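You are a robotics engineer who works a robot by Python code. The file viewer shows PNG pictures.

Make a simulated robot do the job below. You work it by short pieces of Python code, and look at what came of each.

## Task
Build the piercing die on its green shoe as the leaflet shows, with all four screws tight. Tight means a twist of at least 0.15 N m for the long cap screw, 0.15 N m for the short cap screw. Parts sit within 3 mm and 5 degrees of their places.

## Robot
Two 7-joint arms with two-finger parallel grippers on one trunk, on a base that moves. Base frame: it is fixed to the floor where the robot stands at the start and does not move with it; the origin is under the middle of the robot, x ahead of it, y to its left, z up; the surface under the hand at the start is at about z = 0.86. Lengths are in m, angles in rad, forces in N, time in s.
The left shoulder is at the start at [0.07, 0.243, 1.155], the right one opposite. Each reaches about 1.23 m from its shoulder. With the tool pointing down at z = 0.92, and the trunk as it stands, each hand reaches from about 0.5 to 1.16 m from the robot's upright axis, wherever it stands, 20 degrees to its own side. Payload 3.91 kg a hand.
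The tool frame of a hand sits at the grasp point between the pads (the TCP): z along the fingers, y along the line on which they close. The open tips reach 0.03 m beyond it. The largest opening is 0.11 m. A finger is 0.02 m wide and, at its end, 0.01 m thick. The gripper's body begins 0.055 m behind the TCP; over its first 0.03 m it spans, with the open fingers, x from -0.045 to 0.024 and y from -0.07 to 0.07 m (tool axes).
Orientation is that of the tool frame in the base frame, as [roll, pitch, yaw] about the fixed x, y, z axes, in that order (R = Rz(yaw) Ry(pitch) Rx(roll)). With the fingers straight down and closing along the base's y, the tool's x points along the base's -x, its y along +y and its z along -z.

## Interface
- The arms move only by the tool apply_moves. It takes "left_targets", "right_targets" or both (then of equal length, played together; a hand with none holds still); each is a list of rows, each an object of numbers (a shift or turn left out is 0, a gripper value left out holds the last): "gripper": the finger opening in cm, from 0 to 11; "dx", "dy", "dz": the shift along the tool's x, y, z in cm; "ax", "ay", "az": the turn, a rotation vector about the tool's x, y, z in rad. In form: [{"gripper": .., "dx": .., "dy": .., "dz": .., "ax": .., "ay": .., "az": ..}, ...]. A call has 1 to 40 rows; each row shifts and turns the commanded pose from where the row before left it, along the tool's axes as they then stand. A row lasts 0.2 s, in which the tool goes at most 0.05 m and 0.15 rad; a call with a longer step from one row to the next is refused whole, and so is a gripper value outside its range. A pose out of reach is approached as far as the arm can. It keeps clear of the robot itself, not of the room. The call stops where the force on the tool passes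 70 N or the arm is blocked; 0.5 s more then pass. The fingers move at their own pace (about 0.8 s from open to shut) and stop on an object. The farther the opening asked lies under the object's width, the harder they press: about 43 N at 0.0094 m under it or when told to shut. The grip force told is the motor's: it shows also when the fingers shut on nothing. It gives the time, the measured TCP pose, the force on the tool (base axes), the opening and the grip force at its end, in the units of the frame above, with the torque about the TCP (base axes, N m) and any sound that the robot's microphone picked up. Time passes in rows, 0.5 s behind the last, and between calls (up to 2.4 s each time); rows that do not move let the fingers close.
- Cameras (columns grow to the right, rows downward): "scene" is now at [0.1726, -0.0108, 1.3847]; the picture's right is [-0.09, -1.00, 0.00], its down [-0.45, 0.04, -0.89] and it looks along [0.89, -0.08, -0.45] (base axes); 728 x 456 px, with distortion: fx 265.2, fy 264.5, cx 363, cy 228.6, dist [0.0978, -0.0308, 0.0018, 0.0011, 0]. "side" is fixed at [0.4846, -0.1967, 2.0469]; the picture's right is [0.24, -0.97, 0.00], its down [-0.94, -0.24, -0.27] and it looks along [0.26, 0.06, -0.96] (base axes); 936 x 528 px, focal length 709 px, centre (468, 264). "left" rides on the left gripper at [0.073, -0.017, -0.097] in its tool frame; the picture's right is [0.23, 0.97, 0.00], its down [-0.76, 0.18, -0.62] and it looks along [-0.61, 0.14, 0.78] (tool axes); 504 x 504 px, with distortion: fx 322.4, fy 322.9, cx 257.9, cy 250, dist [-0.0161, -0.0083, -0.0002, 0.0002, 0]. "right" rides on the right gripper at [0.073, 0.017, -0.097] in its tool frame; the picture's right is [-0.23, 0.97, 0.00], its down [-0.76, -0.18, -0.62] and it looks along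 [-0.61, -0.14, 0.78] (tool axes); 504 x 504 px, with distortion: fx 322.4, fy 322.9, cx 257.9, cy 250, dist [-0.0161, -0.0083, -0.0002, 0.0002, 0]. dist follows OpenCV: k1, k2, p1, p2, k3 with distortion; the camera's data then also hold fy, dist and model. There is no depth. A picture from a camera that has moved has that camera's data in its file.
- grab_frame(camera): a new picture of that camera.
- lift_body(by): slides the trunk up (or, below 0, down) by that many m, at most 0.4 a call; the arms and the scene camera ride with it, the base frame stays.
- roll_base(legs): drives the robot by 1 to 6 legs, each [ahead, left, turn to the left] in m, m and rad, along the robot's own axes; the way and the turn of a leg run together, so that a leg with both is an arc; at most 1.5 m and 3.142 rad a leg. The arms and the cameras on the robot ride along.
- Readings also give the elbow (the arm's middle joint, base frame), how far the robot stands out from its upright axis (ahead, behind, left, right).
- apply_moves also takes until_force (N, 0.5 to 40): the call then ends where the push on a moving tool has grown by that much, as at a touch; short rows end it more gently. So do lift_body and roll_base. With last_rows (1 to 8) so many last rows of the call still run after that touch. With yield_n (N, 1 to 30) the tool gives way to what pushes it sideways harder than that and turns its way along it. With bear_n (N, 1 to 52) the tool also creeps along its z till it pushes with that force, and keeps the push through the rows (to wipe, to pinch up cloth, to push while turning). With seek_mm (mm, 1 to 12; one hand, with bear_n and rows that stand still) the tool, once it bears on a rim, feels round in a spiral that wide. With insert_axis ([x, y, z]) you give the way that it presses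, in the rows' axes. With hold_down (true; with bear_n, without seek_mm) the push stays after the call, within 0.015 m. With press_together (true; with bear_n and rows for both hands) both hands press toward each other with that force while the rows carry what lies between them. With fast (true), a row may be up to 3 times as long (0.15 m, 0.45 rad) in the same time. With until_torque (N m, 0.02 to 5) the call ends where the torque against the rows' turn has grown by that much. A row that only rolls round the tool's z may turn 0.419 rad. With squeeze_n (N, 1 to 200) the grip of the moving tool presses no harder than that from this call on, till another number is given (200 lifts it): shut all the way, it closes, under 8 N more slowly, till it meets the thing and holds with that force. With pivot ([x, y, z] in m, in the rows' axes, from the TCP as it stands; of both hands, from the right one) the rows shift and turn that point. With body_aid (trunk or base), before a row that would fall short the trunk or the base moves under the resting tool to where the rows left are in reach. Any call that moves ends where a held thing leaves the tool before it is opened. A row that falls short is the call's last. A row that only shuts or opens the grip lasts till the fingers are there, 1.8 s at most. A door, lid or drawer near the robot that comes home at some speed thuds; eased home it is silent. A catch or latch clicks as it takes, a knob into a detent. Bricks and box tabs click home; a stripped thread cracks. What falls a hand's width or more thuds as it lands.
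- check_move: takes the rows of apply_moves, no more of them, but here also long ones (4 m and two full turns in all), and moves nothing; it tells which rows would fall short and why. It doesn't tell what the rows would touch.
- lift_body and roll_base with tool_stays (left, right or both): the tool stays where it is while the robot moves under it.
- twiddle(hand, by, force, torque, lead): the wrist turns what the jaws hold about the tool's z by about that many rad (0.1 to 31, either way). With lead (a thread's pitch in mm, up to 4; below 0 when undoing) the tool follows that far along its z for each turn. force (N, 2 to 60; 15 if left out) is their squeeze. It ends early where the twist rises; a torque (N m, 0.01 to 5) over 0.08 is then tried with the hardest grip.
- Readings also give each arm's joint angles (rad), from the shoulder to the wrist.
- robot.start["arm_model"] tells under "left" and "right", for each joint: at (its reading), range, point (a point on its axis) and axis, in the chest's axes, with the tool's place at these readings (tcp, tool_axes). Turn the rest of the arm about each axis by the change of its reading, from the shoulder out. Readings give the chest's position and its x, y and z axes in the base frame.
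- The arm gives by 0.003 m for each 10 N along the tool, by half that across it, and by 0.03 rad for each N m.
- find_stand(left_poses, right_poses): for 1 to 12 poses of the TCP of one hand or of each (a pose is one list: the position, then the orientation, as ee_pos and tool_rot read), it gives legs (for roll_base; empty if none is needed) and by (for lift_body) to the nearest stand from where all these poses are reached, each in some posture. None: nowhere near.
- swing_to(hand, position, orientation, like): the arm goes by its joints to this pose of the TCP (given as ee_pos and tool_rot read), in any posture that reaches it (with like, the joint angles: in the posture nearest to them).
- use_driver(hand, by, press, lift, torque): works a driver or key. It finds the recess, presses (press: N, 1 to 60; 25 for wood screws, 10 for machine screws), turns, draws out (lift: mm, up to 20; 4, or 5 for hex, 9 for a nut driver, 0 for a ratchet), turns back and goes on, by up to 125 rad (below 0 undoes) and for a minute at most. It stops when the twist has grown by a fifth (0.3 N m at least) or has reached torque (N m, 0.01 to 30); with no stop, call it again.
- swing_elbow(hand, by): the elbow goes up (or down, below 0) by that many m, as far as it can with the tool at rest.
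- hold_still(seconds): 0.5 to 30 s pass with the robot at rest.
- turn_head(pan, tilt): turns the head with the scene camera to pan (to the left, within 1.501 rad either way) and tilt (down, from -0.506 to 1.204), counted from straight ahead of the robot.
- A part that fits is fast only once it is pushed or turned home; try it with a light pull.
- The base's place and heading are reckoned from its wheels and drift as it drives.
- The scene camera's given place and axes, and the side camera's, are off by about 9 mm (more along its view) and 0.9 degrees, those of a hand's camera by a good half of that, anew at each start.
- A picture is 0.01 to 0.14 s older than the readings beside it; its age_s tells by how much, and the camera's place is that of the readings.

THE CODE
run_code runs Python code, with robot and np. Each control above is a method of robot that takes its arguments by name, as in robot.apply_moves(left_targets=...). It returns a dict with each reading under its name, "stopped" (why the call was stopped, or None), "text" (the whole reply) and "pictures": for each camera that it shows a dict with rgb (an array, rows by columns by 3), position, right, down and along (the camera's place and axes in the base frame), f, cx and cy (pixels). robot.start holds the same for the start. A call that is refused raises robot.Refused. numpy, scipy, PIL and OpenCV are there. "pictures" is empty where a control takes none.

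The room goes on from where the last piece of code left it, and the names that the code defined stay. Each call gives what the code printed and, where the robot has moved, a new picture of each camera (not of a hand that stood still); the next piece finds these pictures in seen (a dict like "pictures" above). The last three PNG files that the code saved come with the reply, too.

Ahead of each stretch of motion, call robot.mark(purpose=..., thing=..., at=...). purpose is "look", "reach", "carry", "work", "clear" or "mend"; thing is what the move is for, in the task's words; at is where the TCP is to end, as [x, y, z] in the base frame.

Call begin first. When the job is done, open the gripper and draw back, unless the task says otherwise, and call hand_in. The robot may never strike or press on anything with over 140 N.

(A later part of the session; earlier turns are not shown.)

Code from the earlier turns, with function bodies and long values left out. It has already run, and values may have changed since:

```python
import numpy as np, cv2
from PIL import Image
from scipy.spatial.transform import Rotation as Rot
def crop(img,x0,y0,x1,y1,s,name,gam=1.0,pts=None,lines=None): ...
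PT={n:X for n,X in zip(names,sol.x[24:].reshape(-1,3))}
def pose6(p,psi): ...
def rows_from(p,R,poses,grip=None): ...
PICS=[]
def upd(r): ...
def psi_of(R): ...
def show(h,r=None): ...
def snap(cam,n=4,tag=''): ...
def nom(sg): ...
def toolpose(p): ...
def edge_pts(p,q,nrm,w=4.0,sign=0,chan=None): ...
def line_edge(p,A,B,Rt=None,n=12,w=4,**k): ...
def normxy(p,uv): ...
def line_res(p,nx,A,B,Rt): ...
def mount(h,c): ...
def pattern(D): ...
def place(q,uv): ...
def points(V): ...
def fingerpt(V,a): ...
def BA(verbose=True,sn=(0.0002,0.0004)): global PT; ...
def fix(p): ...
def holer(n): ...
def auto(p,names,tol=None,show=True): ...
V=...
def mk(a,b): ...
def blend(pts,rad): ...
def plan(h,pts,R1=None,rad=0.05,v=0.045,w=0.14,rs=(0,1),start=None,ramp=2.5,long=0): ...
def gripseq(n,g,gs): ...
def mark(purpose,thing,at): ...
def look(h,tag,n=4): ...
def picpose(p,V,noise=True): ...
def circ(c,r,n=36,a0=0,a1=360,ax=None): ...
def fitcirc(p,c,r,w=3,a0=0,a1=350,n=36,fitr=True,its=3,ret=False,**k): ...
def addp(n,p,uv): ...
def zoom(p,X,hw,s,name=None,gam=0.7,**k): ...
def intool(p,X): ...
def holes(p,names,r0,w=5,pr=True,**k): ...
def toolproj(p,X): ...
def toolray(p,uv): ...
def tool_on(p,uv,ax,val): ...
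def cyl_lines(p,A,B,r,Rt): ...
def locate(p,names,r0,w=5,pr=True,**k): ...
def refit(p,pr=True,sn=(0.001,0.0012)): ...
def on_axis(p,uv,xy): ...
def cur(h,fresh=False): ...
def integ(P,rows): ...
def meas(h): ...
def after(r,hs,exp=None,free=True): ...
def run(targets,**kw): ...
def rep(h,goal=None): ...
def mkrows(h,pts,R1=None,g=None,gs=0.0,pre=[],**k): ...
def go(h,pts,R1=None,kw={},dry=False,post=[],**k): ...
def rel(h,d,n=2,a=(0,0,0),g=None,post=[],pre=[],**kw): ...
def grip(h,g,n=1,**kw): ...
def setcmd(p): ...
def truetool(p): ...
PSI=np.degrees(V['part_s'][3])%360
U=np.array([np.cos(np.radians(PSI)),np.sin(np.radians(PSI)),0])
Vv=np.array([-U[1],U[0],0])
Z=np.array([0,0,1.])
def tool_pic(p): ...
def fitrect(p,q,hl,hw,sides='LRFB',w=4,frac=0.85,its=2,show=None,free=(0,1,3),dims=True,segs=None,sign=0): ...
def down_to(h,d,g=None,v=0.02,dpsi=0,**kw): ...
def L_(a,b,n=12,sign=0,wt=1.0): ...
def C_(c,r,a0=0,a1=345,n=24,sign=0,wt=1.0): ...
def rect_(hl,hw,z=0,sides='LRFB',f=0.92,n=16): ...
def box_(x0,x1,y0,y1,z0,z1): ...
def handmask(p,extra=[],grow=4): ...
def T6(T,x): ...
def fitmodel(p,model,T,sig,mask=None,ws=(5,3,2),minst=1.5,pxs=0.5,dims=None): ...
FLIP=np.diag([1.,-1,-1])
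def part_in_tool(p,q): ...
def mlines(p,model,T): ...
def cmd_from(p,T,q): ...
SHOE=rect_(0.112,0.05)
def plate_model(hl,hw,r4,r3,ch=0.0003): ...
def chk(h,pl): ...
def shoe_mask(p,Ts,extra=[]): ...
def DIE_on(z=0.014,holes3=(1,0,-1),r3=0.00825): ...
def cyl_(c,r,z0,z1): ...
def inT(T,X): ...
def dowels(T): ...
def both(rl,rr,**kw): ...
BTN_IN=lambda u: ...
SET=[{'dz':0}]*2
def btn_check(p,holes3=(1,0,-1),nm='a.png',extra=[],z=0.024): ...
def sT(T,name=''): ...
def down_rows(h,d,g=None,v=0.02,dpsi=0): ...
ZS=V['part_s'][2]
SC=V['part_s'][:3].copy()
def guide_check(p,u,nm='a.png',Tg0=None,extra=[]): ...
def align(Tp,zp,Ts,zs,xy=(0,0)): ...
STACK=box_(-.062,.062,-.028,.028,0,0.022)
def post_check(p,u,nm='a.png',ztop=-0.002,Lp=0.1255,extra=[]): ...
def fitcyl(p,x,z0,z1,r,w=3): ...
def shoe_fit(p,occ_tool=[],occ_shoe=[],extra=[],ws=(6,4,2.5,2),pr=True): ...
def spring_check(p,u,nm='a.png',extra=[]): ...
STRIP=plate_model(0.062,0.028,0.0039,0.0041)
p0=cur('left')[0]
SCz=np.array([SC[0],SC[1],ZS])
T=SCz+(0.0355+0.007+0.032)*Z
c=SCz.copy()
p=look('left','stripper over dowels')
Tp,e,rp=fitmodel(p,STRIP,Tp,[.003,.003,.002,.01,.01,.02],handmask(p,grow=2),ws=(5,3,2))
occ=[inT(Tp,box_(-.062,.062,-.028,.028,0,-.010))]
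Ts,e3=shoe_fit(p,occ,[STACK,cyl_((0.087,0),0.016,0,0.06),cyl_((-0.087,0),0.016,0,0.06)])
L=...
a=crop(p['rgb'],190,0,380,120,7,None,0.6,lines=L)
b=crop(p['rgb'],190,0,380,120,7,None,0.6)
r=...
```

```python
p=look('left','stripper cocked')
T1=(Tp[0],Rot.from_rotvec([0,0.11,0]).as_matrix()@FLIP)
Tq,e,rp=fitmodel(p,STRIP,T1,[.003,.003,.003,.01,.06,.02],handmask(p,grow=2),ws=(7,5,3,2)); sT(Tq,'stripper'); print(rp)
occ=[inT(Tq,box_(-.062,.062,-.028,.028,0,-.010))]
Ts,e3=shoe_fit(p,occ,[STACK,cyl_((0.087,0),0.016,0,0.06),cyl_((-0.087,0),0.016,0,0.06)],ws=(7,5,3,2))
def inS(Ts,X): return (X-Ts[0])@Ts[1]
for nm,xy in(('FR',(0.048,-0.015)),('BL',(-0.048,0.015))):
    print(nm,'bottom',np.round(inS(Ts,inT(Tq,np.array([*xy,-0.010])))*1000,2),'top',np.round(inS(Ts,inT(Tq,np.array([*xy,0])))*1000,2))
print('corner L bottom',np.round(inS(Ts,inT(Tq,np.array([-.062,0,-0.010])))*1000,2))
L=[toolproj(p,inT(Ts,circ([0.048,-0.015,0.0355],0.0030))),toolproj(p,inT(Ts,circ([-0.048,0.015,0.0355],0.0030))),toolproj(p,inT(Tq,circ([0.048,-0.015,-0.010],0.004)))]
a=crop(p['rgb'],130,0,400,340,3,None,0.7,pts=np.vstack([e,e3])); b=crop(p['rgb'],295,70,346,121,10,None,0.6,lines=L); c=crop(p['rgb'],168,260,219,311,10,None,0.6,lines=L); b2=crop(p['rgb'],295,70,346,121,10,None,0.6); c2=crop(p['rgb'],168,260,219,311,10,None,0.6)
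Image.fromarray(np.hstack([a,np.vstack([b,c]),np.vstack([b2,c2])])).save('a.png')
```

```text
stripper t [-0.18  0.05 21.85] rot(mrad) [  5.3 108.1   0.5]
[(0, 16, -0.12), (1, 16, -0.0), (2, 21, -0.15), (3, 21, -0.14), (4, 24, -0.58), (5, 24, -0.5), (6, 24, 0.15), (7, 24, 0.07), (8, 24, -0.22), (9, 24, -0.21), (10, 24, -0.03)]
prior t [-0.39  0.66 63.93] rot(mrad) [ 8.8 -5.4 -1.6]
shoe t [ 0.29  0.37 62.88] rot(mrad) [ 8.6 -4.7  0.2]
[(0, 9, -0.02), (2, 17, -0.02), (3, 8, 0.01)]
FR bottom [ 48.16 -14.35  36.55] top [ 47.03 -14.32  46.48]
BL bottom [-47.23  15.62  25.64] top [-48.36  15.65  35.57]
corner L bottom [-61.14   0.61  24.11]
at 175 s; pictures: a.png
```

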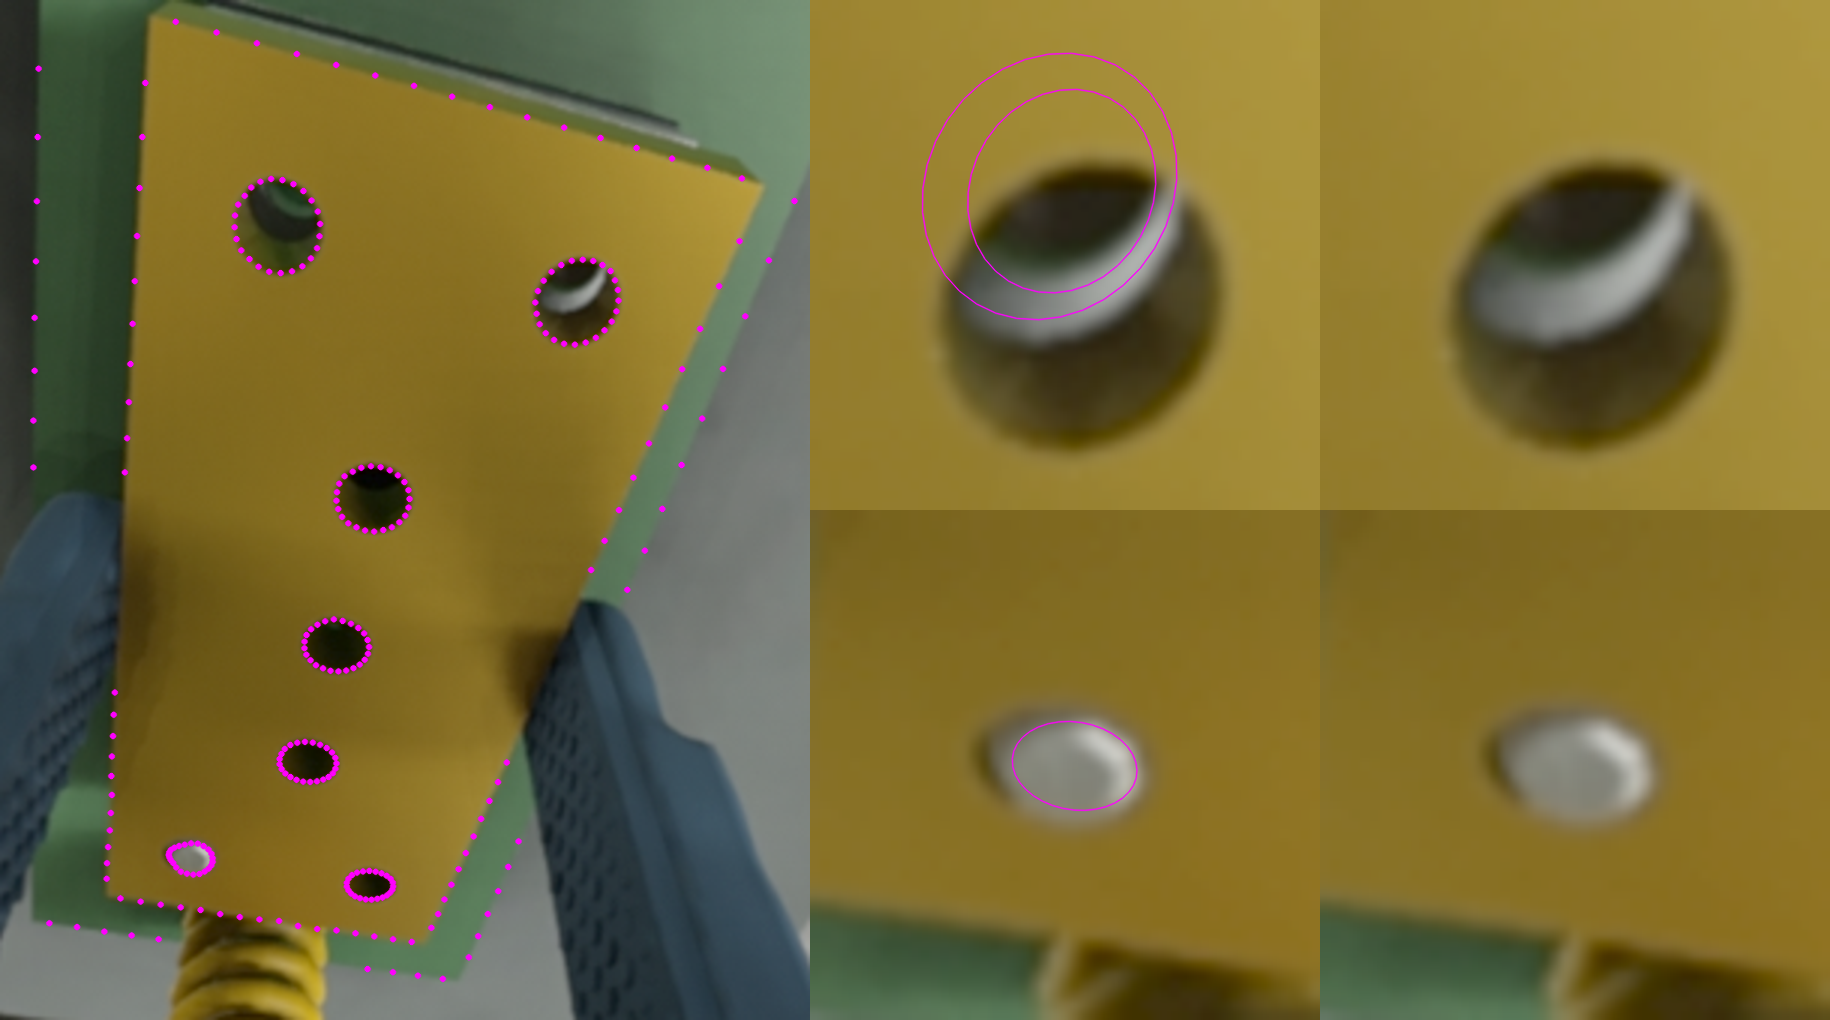

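```python
mark('mend','stripper plate',SCz+0.054*Z)
r=rel('left',[0,0,0.0115],8,pre=[dict(dy=0.05,dz=-0.03),dict(dy=0.03,dx=0.01)],until_force=14)
print(r['stopped'], (meas('left')[0][2]-ZS)*1000)
def strip_state(p,T1):
    Tq,e,rp=fitmodel(p,STRIP,T1,[.003,.003,.003,.01,.06,.02],handmask(p,grow=2),ws=(9,7,5,3,2)); sT(Tq,'stripper'); print(rp)
    occ=[inT(Tq,box_(-.062,.062,-.028,.028,0,-.010))]
    Ts,e3=shoe_fit(p,occ,[STACK,cyl_((0.087,0),0.016,0,0.06),cyl_((-0.087,0),0.016,0,0.06)],ws=(7,5,3,2))
    for nm,xy in(('FR',(0.048,-0.015)),('BL',(-0.048,0.015))):
        print(nm,'bottom',np.round(inS(Ts,inT(Tq,np.array([*xy,-0.010])))*1000,2),'top',np.round(inS(Ts,inT(Tq,np.array([*xy,0])))*1000,2))
    crop(p['rgb'],100,0,430,340,3,'a.png',0.7,pts=np.vstack([e,e3])); return Tq,Ts
p=look('left','stripper 2')
Tq,Ts=strip_state(p,(Tp[0],Rot.from_rotvec([0,0.05,0]).as_matrix()@FLIP))
```

```text
>> stops so far: 1, the hardest at 104 N | stopped in row 8 (left hand): the force on the tool changed by as much as was asked; the commanded pose now lies on the row's line, as far along as the tool got
left t=177.2 p=[ 702.3 -155.6  948.4] psi=280.30 tilt=[-8.  -8.3] err=[ 1.4  1.4 10.4] F=[-1.0, 1.6, -3.5] M=[-0.05, -0.01, -0.04] w=0.0561 g=42.8 q=[1.54, 0.26, -1.56, 2.01, -1.6, 1.57, 0.36]
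stopped in row 8 (left hand): the force on the tool changed by as much as was asked; the commanded pose now lies on the row's line, as far along as the tool got 63.22018713653576
stripper t [-0.18  0.06 21.82] rot(mrad) [  7.4 109.9   0.4]
[(0, 16, -0.09), (1, 16, 0.04), (2, 21, -0.17), (3, 21, -0.15), (4, 24, -0.61), (5, 24, -0.59), (6, 24, 0.2), (7, 24, 0.07), (8, 24, -0.26), (9, 24, -0.18), (10, 24, -0.03)]
prior t [ 0.94  0.1  63.15] rot(mrad) [ 9.4 -6.8  0.5]
shoe t [ 0.48 -0.47 62.67] rot(mrad) [ 9.3 -6.1  1.8]
[(0, 9, -0.04), (2, 17, 0.01), (3, 8, -0.01)]
FR bottom [ 47.95 -15.07  36.5 ] top [ 46.79 -15.06  46.43]
BL bottom [-47.46  14.73  25.33] top [-48.62  14.75  35.27]
at 177 s; pictures: scene, side, a.png
```

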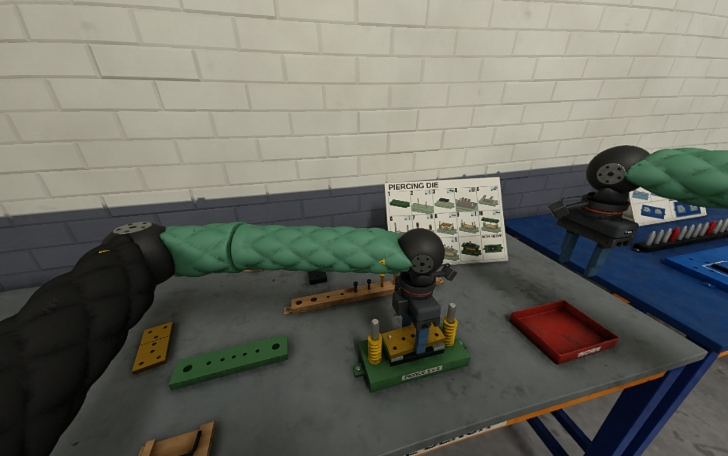

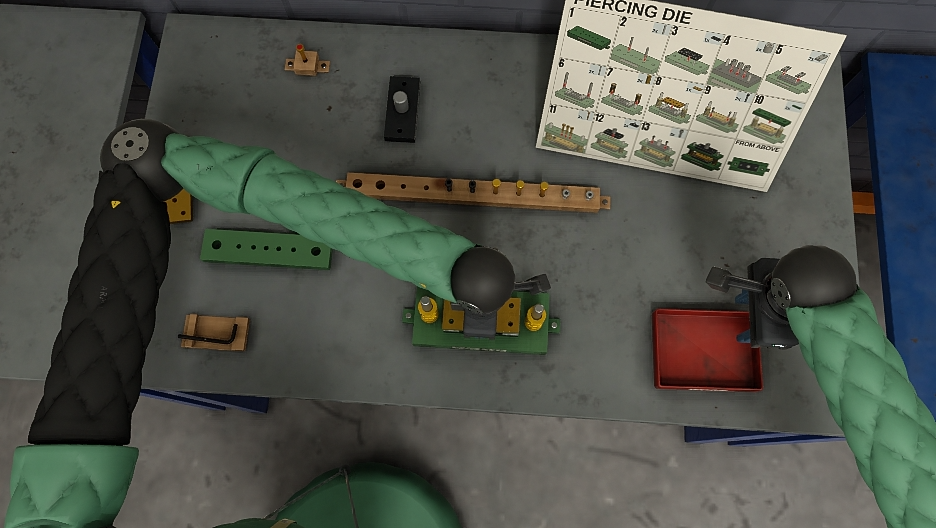

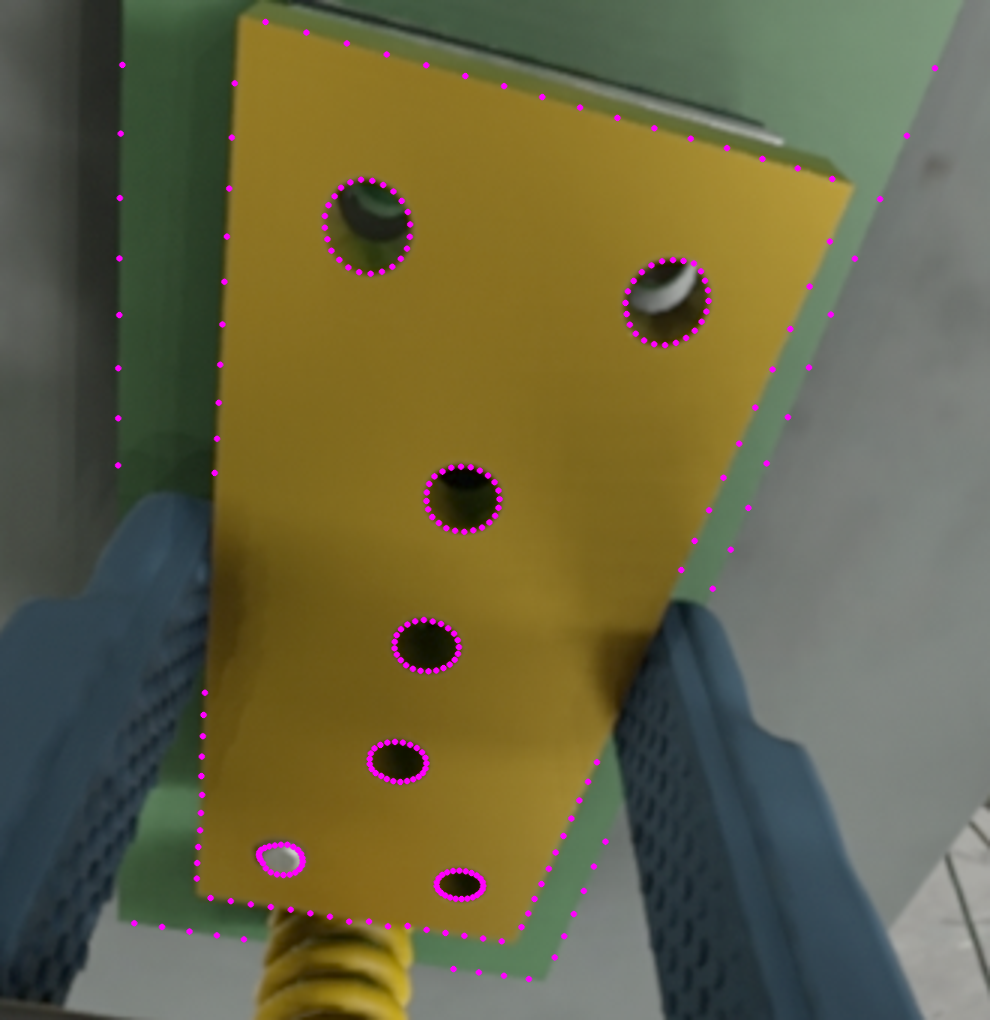

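```python
print([(q['id'],q['cam'],q['tag']) for q in PICS[-45:]])
L=[toolproj(p,inT(Ts,circ([0.048,-0.015,0.0355],0.0025))),toolproj(p,inT(Tq,circ([0.048,-0.015,-0.010],0.004)))]
pA=[q for q in PICS if q['tag']=='stripper over dowels'][0]; pB=[q for q in PICS if q['tag']=='stripper cocked'][0]
Image.fromarray(np.vstack([np.hstack([crop(q['rgb'],300,72,344,120,12,None,0.6) for q in(pA,pB,p)]),np.hstack([crop(q['rgb'],200,48,244,96,12,None,0.5) for q in(pA,pB,p)])])).save('a.png')
```

```text
[(36, 'right', 'pre bR'), (37, 'left', 'bF close'), (38, 'right', 'at bR'), (39, 'left', 'bF close2'), (40, 'left', 'bF in'), (41, 'left', 'bF in 3'), (42, 'left', 'bF released'), (43, 'left', 'pre gL'), (44, 'right', 'bR over 3'), (45, 'right', 'bR in'), (46, 'right', 'bR in 2'), (47, 'right', 'bR released'), (48, 'left', 'held gL'), (49, 'right', 'pre gR'), (50, 'left', 'gL over dowel'), (51, 'right', 'held gR'), (52, 'left', 'gL over dowel'), (53, 'left', 'gL down'), (54, 'left', 'gL released'), (55, 'left', 'pre post2'), (56, 'right', 'gR over dowel'), (57, 'right', 'gR down'), (58, 'right', 'gR released'), (59, 'left', 'at post2'), (60, 'right', 'pre sprR'), (61, 'left', 'held post2'), (62, 'left', 'post over PR'), (63, 'scene', 'post over PR'), (64, 'left', 'post in'), (65, 'left', 'at post1'), (66, 'left', 'post over PL'), (67, 'left', 'post2 in'), (68, 'right', 'at sprR'), (69, 'left', 'pre sprL'), (70, 'right', 'spr over PR'), (71, 'right', 'spr down'), (72, 'left', 'at sprL'), (73, 'left', 'spring L over post'), (74, 'left', 'over stripper'), (75, 'side', ''), (76, 'scene', ''), (77, 'left', 'stripper gripped'), (78, 'left', 'stripper over dowels'), (79, 'left', 'stripper cocked'), (80, 'left', 'stripper 2')]
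Traceback (most recent call last):
  File "code85", line 3, in <module>
    pA=[q for q in PICS if q['tag']=='stripper over dowels'][0]; pB=[q for q in PICS if q['tag']=='stripper cocked'][0]
                           ~^^^^^^^
KeyError: 'tag'
at 177 s; pictures: none, as the robot has not moved
```

```python
pA,pB=PICS[78],PICS[79]
Image.fromarray(np.vstack([np.hstack([crop(q['rgb'],300,72,344,120,12,None,0.6) for q in(pA,pB,p)]),np.hstack([crop(q['rgb'],200,48,244,96,12,None,0.5) for q in(pA,pB,p)])])).save('a.png')
ims=[]
for i in(58,62,64,70,71):
    q=PICS[i]
    try:
        Tz,_=shoe_fit(q,[],[STACK,cyl_((0.087,0),0.016,0,0.104)],pr=False)
        X=inT(Tz,np.array([0.048,-0.015,0.0355])); uv=toolproj(q,X)[0]; print(i,uv)
        if 0<uv[0]<504 and 0<uv[1]<504: ims.append(crop(q['rgb'],uv[0]-25,uv[1]-25,uv[0]+25,uv[1]+25,8,None,0.7,lines=[toolproj(q,inT(Tz,circ([0.048,-0.015,z],r))) for z,r in((0.0355,0.0025),(0.022,0.004))])[:392,:392])
    except Exception as e: print(i,e)
Image.fromarray(np.hstack(ims)).save('b.png')
```

```text
58 [220.4592 241.0235]
62 [255.0999 209.2522]
64 [257.7625 234.1139]
70 [218.5587  76.4837]
71 [197.4572 132.7933]
at 177 s; pictures: a.png, b.png
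```

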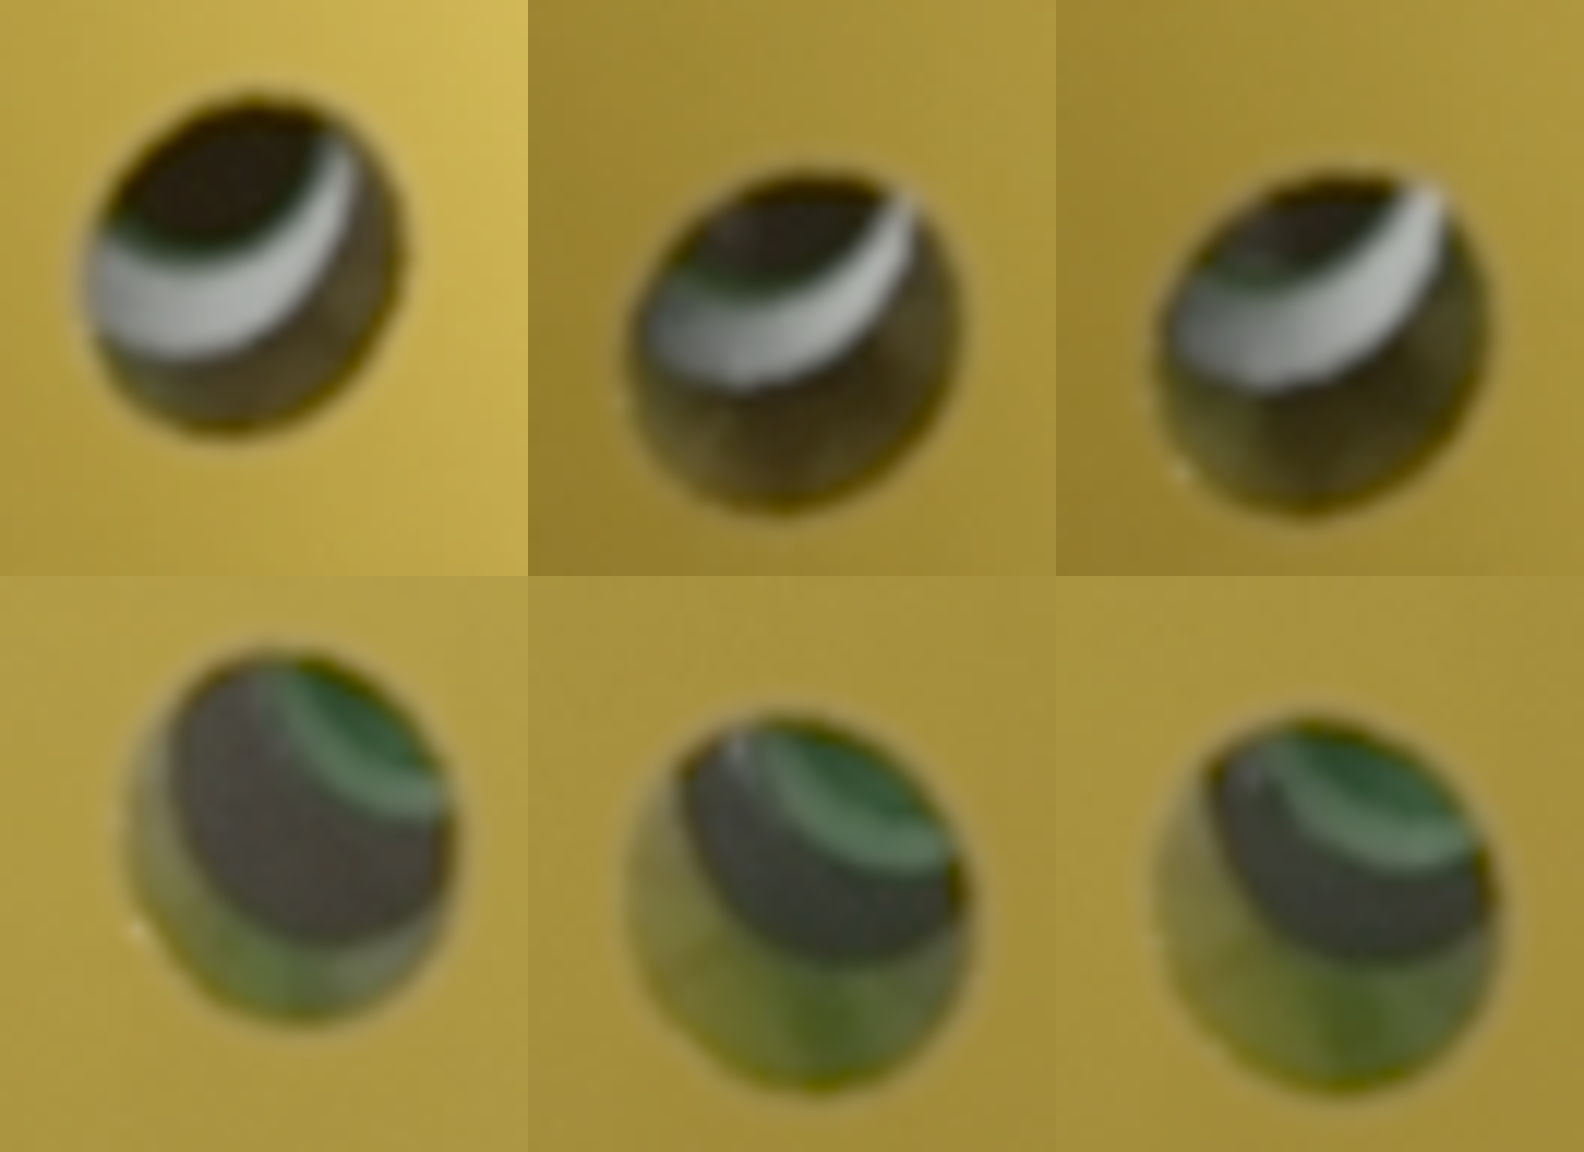

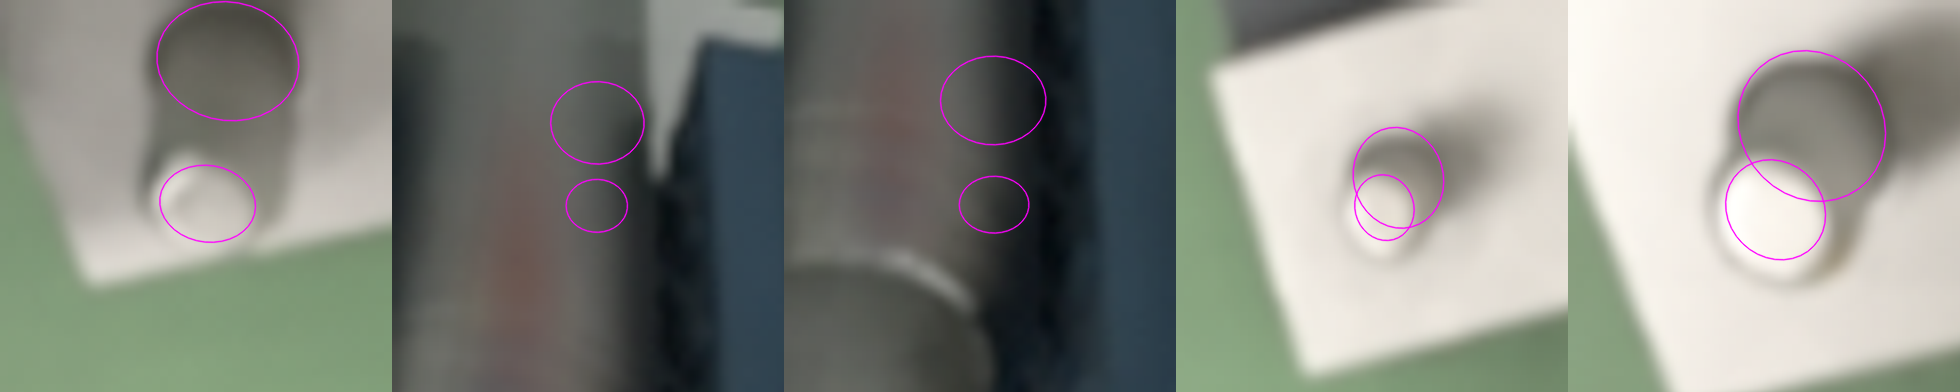

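```python
cmd_from(p,Ts,V['part_s'])
p0,R0=cur('left'); F=p0+R0@np.array([0.0483,0.015,0.0267])
def about(P,F,rv,sh):
    Q=Rot.from_rotvec(rv).as_matrix(); return F+Q@(P[0]-F)+sh,Q@P[1]
yv=R0[:,1]
ps=[about((p0,R0),F,-0.025*yv,0.0008*Z),about((p0,R0),F,-0.055*yv,0.0010*Z+0.0004*U),about((p0,R0),F,-0.070*yv,0.0008*Z+0.0009*U)]
ps+=[about((p0,R0),F,-0.070*yv,(0.0008-0.0012*k)*Z+0.0009*U) for k in range(1,7)]
rows=rows_from(p0,R0,ps)
r=run({'left':rows},until_force=12)
print(r['stopped'], (meas('left')[0][2]-ZS)*1000)
p=look('left','stripper 3')
Tq,Ts=strip_state(p,Tq)
```

```text
cmd fix [ 0.82  0.83 -0.47] tilt [-8.  -7.7] psi 280.38
  >> stops so far: 1, the hardest at 104 N
left t=179.3 p=[ 701.3 -159.9  944.2] psi=280.24 tilt=[-15.7  69.1] err=[-1.1 -0.8 -0.6] F=[-0.5, -0.1, -5.0] M=[-0.02, -0.04, -0.02] w=0.0561 g=43.2 q=[1.56, 0.23, -1.58, 1.98, -1.57, 1.62, 0.36]
None 59.01426033901214
stripper t [-0.17  0.05 21.73] rot(mrad) [  8.8 111.3   1.6]
[(0, 16, -0.13), (1, 16, -0.01), (2, 21, -0.32), (3, 21, -0.14), (4, 24, -0.56), (5, 24, 0.16), (6, 24, 0.86), (7, 24, 0.07), (8, 24, -0.26), (9, 24, -0.17), (10, 24, -0.01)]
prior t [ 1.56 -1.27 58.96] rot(mrad) [ 3.2 70.8 -0.5]
shoe t [ 1.46 -0.55 58.78] rot(mrad) [ 2.7 71.6  1.1]
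[(0, 10, 0.0), (2, 17, 0.02), (3, 8, -0.0)]
FR bottom [ 49.38 -15.47  28.9 ] top [ 48.98 -15.53  38.9 ]
BL bottom [-46.53  14.6   25.27] top [-46.93  14.54  35.26]
at 179 s; pictures: scene, left, side, a.png
```

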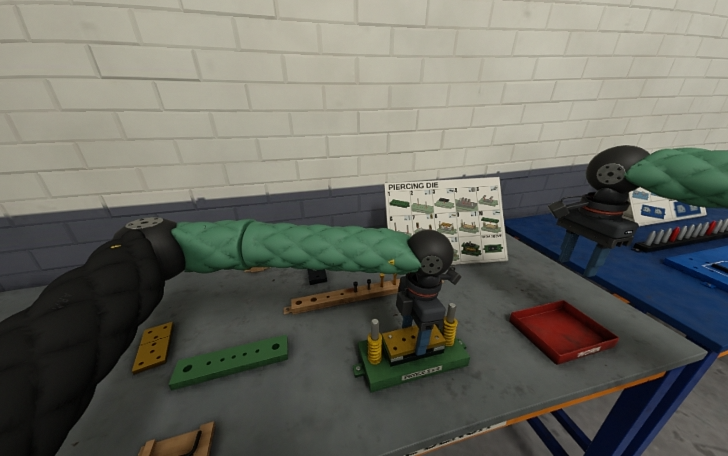

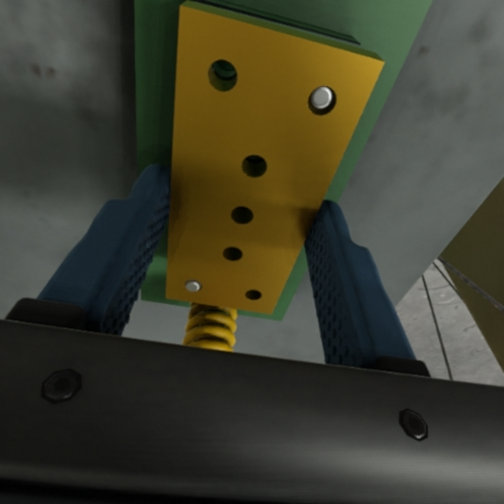

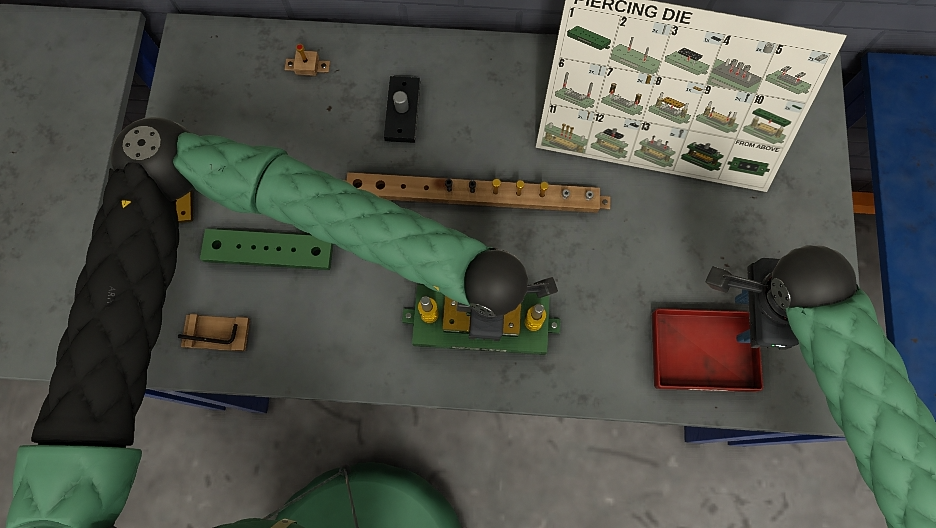

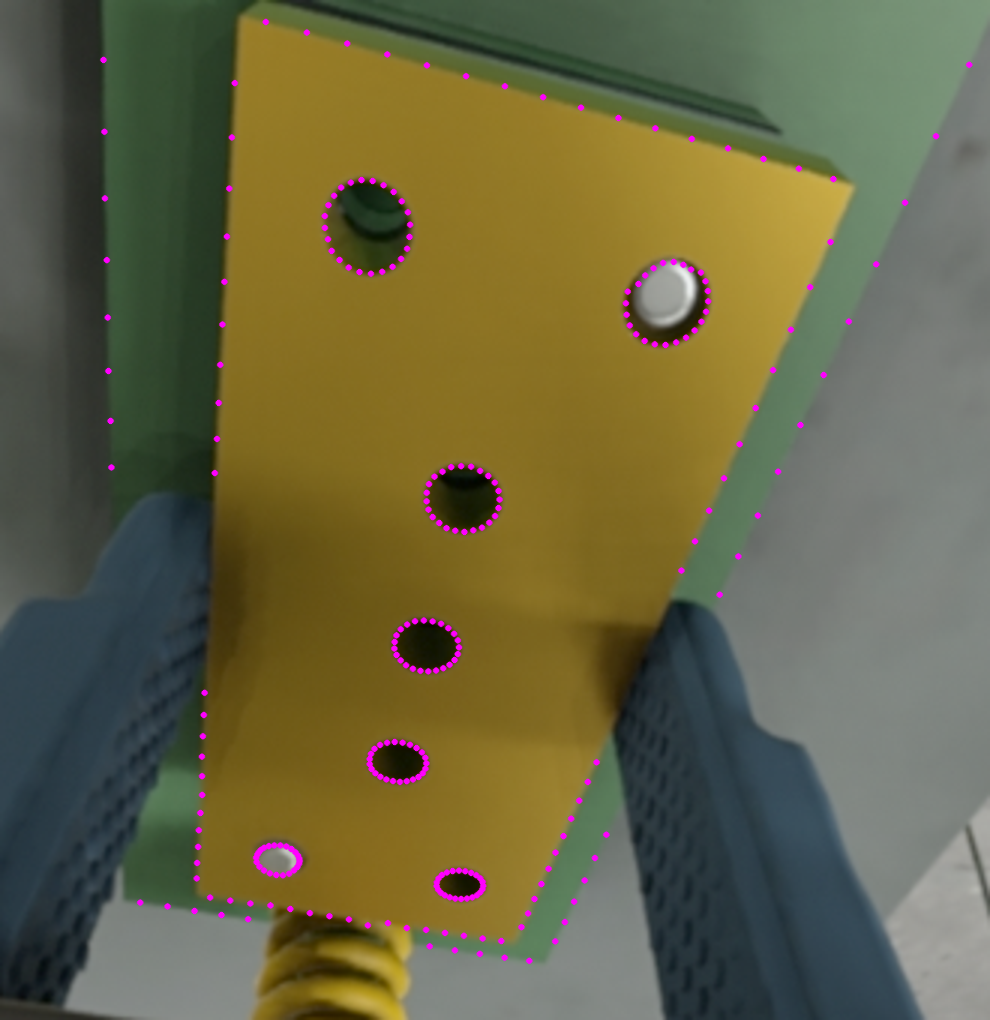

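```python
mark('carry','stripper plate',SCz+0.054*Z)
p0,R0=cur('left'); F=p0+R0@np.array([0,0,0.027]); yv=R0[:,1]
ps=[about((p0,R0),F,-min(0.030,0.011*k)*yv,-0.0014*k*Z-min(k,2)*0.0001*U) for k in range(1,7)]
r=run({'left':rows_from(p0,R0,ps)},until_force=12)
print(r['stopped'], (meas('left')[0][2]-ZS)*1000)
p=look('left','stripper 4')
Tq,Ts=strip_state(p,Tq)
```

```text
>> stops so far: 1, the hardest at 104 N
left t=180.6 p=[ 701.5 -161.4  940.6] psi=280.44 tilt=[-18.  102.4] err=[-1.  -1.8  4.3] F=[-0.3, 3.6, 4.1] M=[0.15, -0.22, 0.09] w=0.0561 g=42.9 q=[1.56, 0.22, -1.6, 1.97, -1.56, 1.64, 0.36]
None 55.448933253988585
stripper t [-0.13  0.03 21.77] rot(mrad) [  4.5 111.7   1.5]
[(0, 16, -0.11), (1, 16, 0.07), (2, 21, -0.3), (3, 21, -0.15), (4, 24, -0.56), (5, 24, -0.24), (6, 24, -0.48), (7, 24, 0.04), (8, 24, -0.3), (9, 24, -0.21), (10, 24, 0.01)]
prior t [ 1.58 -1.17 55.5 ] rot(mrad) [ -0.7 104.1   2.9]
shoe t [ 2.23 -0.73 54.72] rot(mrad) [ -0.7 104.5   3. ]
[(0, 10, 0.01), (2, 16, -0.01), (3, 8, -0.02)]
FR bottom [ 49.18 -15.67  23.29] top [ 49.11 -15.72  33.29]
BL bottom [-46.86  14.21  22.75] top [-46.93  14.16  32.75]
at 181 s; pictures: scene, left, side, a.png
```

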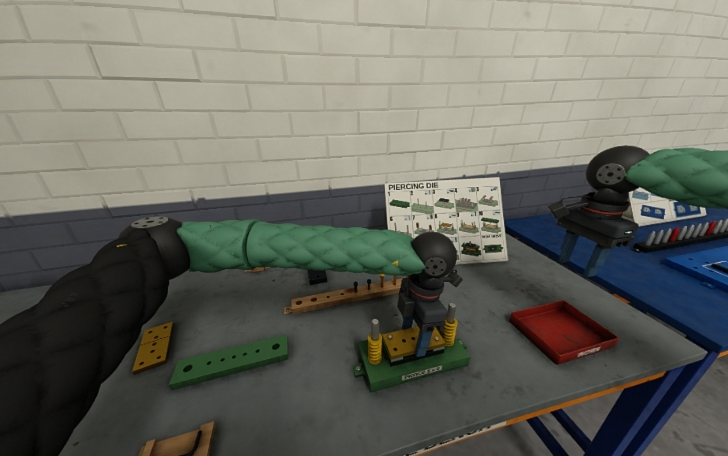

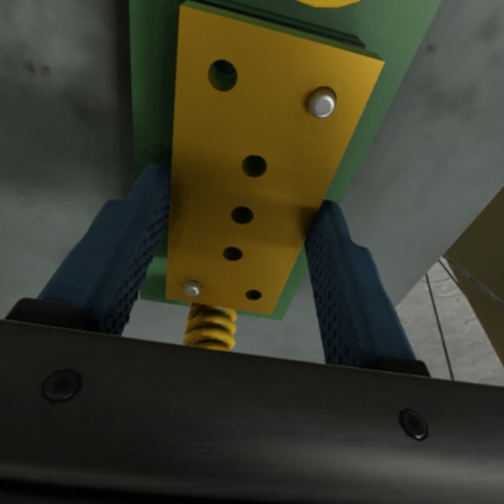

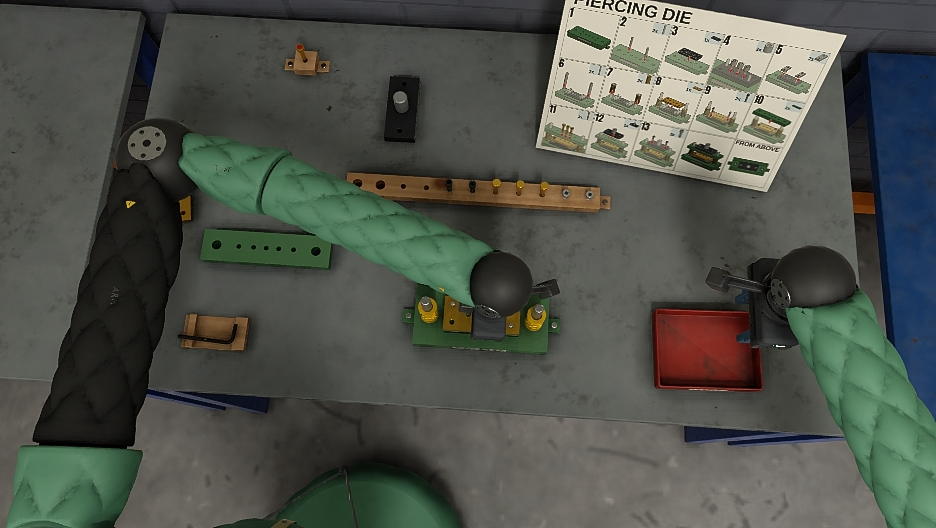

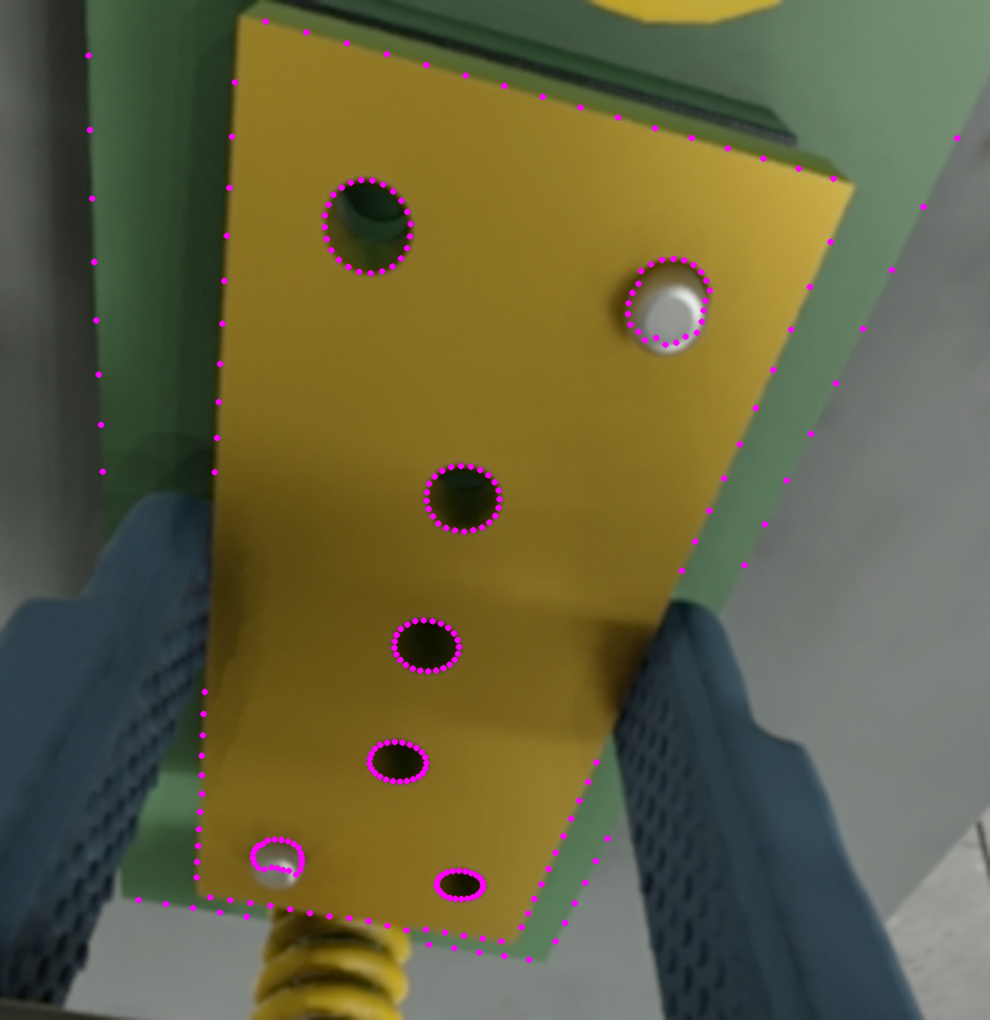

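```python
def ov(T,X): return toolproj(p,inT(T,np.array(X,float)))
L=[ov(Ts,[[.062,-.028,z],[.062,.028,z]]) for z in(0,.014,.022)]+[ov(Ts,circ([0.087,0,0.06],0.015)),ov(Ts,circ([0.087,0,0.0],0.015))]+[ov(Ts,circ([0.048,0.015,z],0.0041)) for z in(0.022,0.014)]
Image.fromarray(np.vstack([crop(p['rgb'],190,0,390,110,7,None,0.5,lines=L),crop(p['rgb'],190,0,390,110,7,None,0.5)])).save('a.png')
for m in SHOE: print(m['X'][[0,-1]])
```

```text
[[-0.112  0.046  0.   ]
 [-0.112 -0.046  0.   ]]
[[ 0.112 -0.046  0.   ]
 [ 0.112  0.046  0.   ]]
[[-0.103 -0.05   0.   ]
 [ 0.103 -0.05   0.   ]]
[[ 0.103  0.05   0.   ]
 [-0.103  0.05   0.   ]]
at 181 s; pictures: a.png
```

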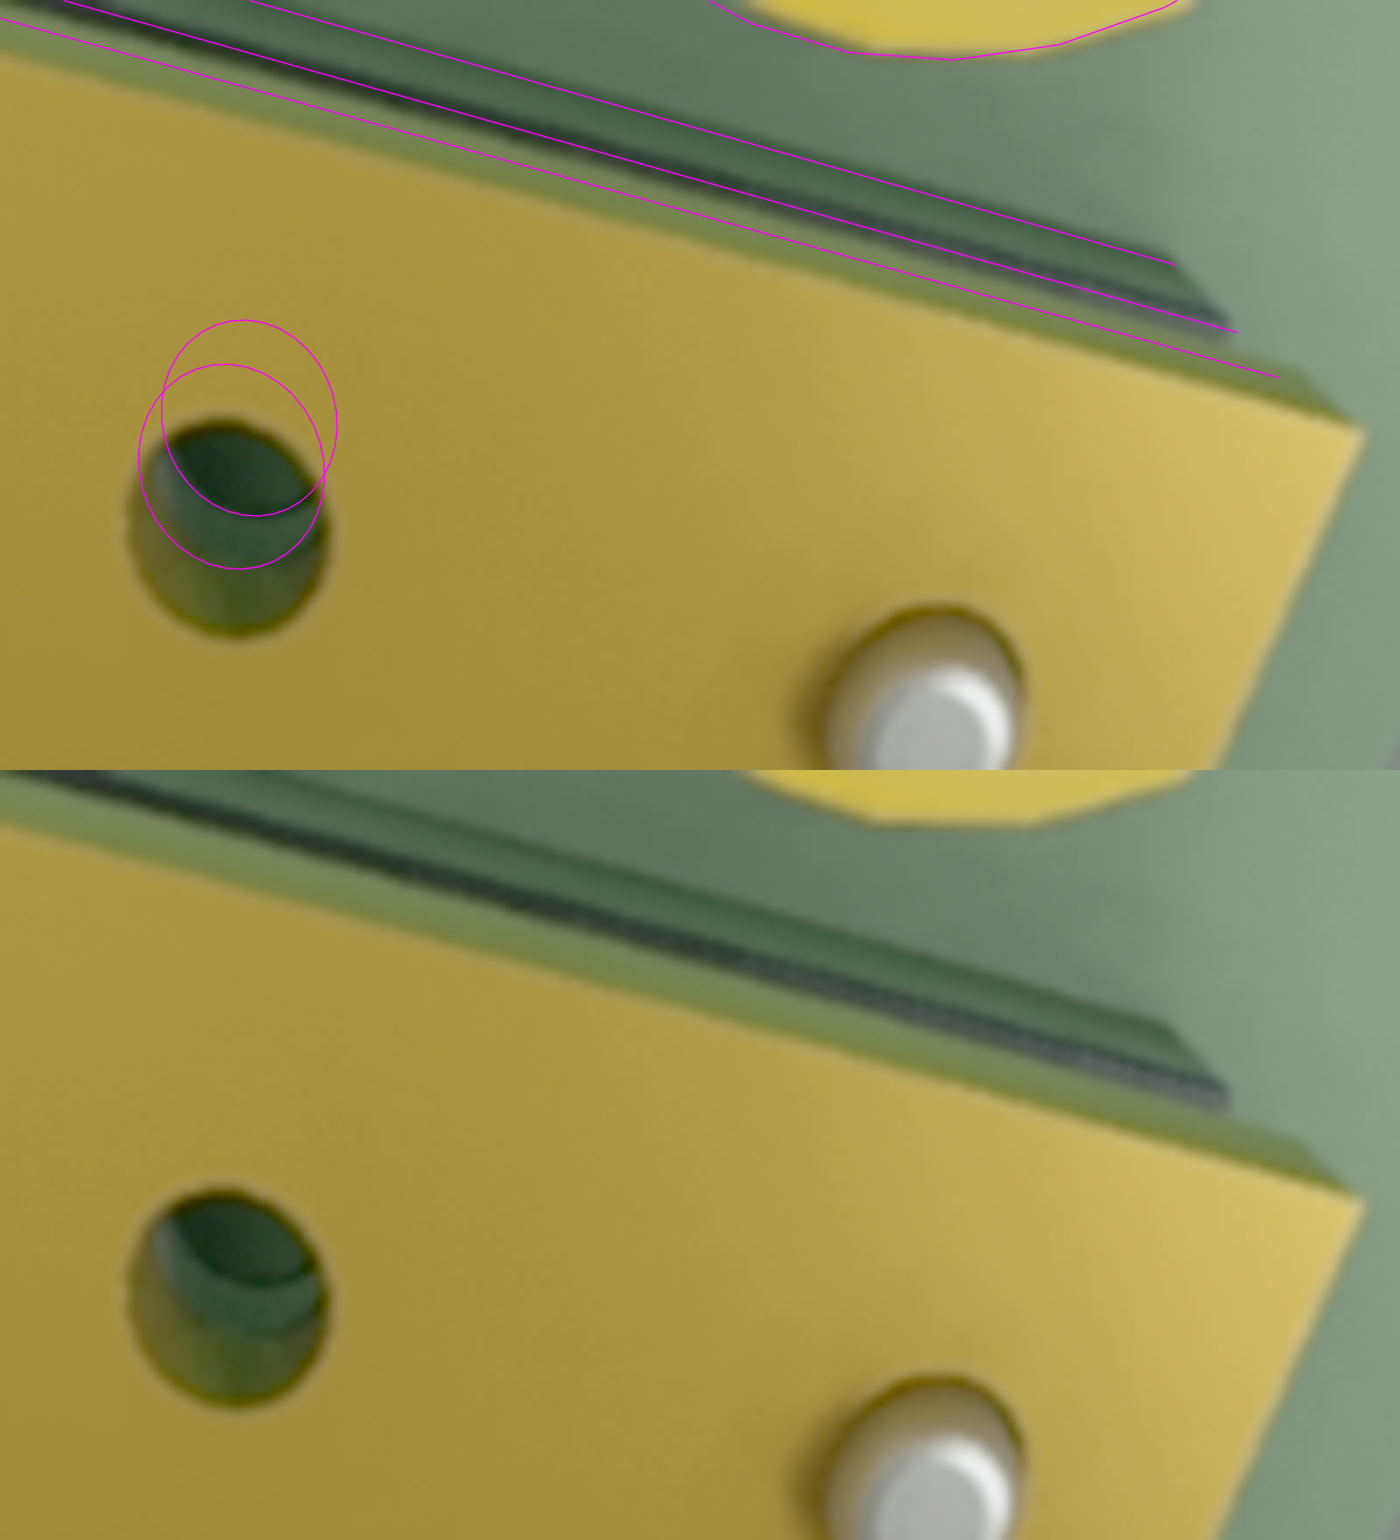

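```python
p0,R0=cur('left'); d=R0.T@(-0.0009*U+0.0004*Vv+0.0033*Z)
r=rel('left',d,2,post=[{'dz':0},{'gripper':7.0}])
p0,R0=cur('left')
PS0=PSI+24
T=PT['ls1']+(0.024+0.020)*Z
mark('reach','long cap screw',PT['ls1']+0.024*Z)
a=np.array([p0[0],p0[1],0.995])+0.004*U; b=np.array([T[0],T[1],0.99])
r=go('left',[a,b,T],PS0,rad=[0.035,0.035],g=2.8,gs=0.35,rs=(0.1,0.85),post=SET)
p=look('left','over ls1')
q=toolproj(p,intool(p,PT['ls1']))[0]; print(np.round(intool(p,PT['ls1'])*1000,2))
crop(p['rgb'],q[0]-70,q[1]-110,q[0]+70,q[1]+50,6,'a.png',0.55);
```

```text
>> left_mean force: [-0.13, 0.18, -0.15] | right_mean force: [0.03, -0.01, 0.11] | stops so far: 1, the hardest at 104 N
left t=181.9 p=[ 702.  -160.   939.5] psi=280.34 tilt=[-21.5 101.8] err=[-0.8 -1.2 -0.2] F=[0.8, 0.4, -0.6] M=[-0.01, 0.02, -0.02] w=0.0695 g=0.1 q=[1.56, 0.22, -1.6, 1.97, -1.56, 1.64, 0.36]
  >> left_mean force: [0.5, 0.14, -0.17] | right_mean force: [0.18, 0.05, 0.0] | stops so far: 1, the hardest at 104 N
left t=184.4 p=[914.9 -47.  952.7] psi=304.27 tilt=[ 1.3 -3.7] err=[-0.2 -0.6  0.1] F=[-0.7, 0.5, -0.7] M=[0.04, -0.01, -0.02] w=0.0284 g=0.0 q=[1.56, 0.41, -1.56, 1.69, -1.59, 1.57, 0.3]
[-0.54 -0.53 44.13]
at 184 s; pictures: scene, left, side, a.png
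```

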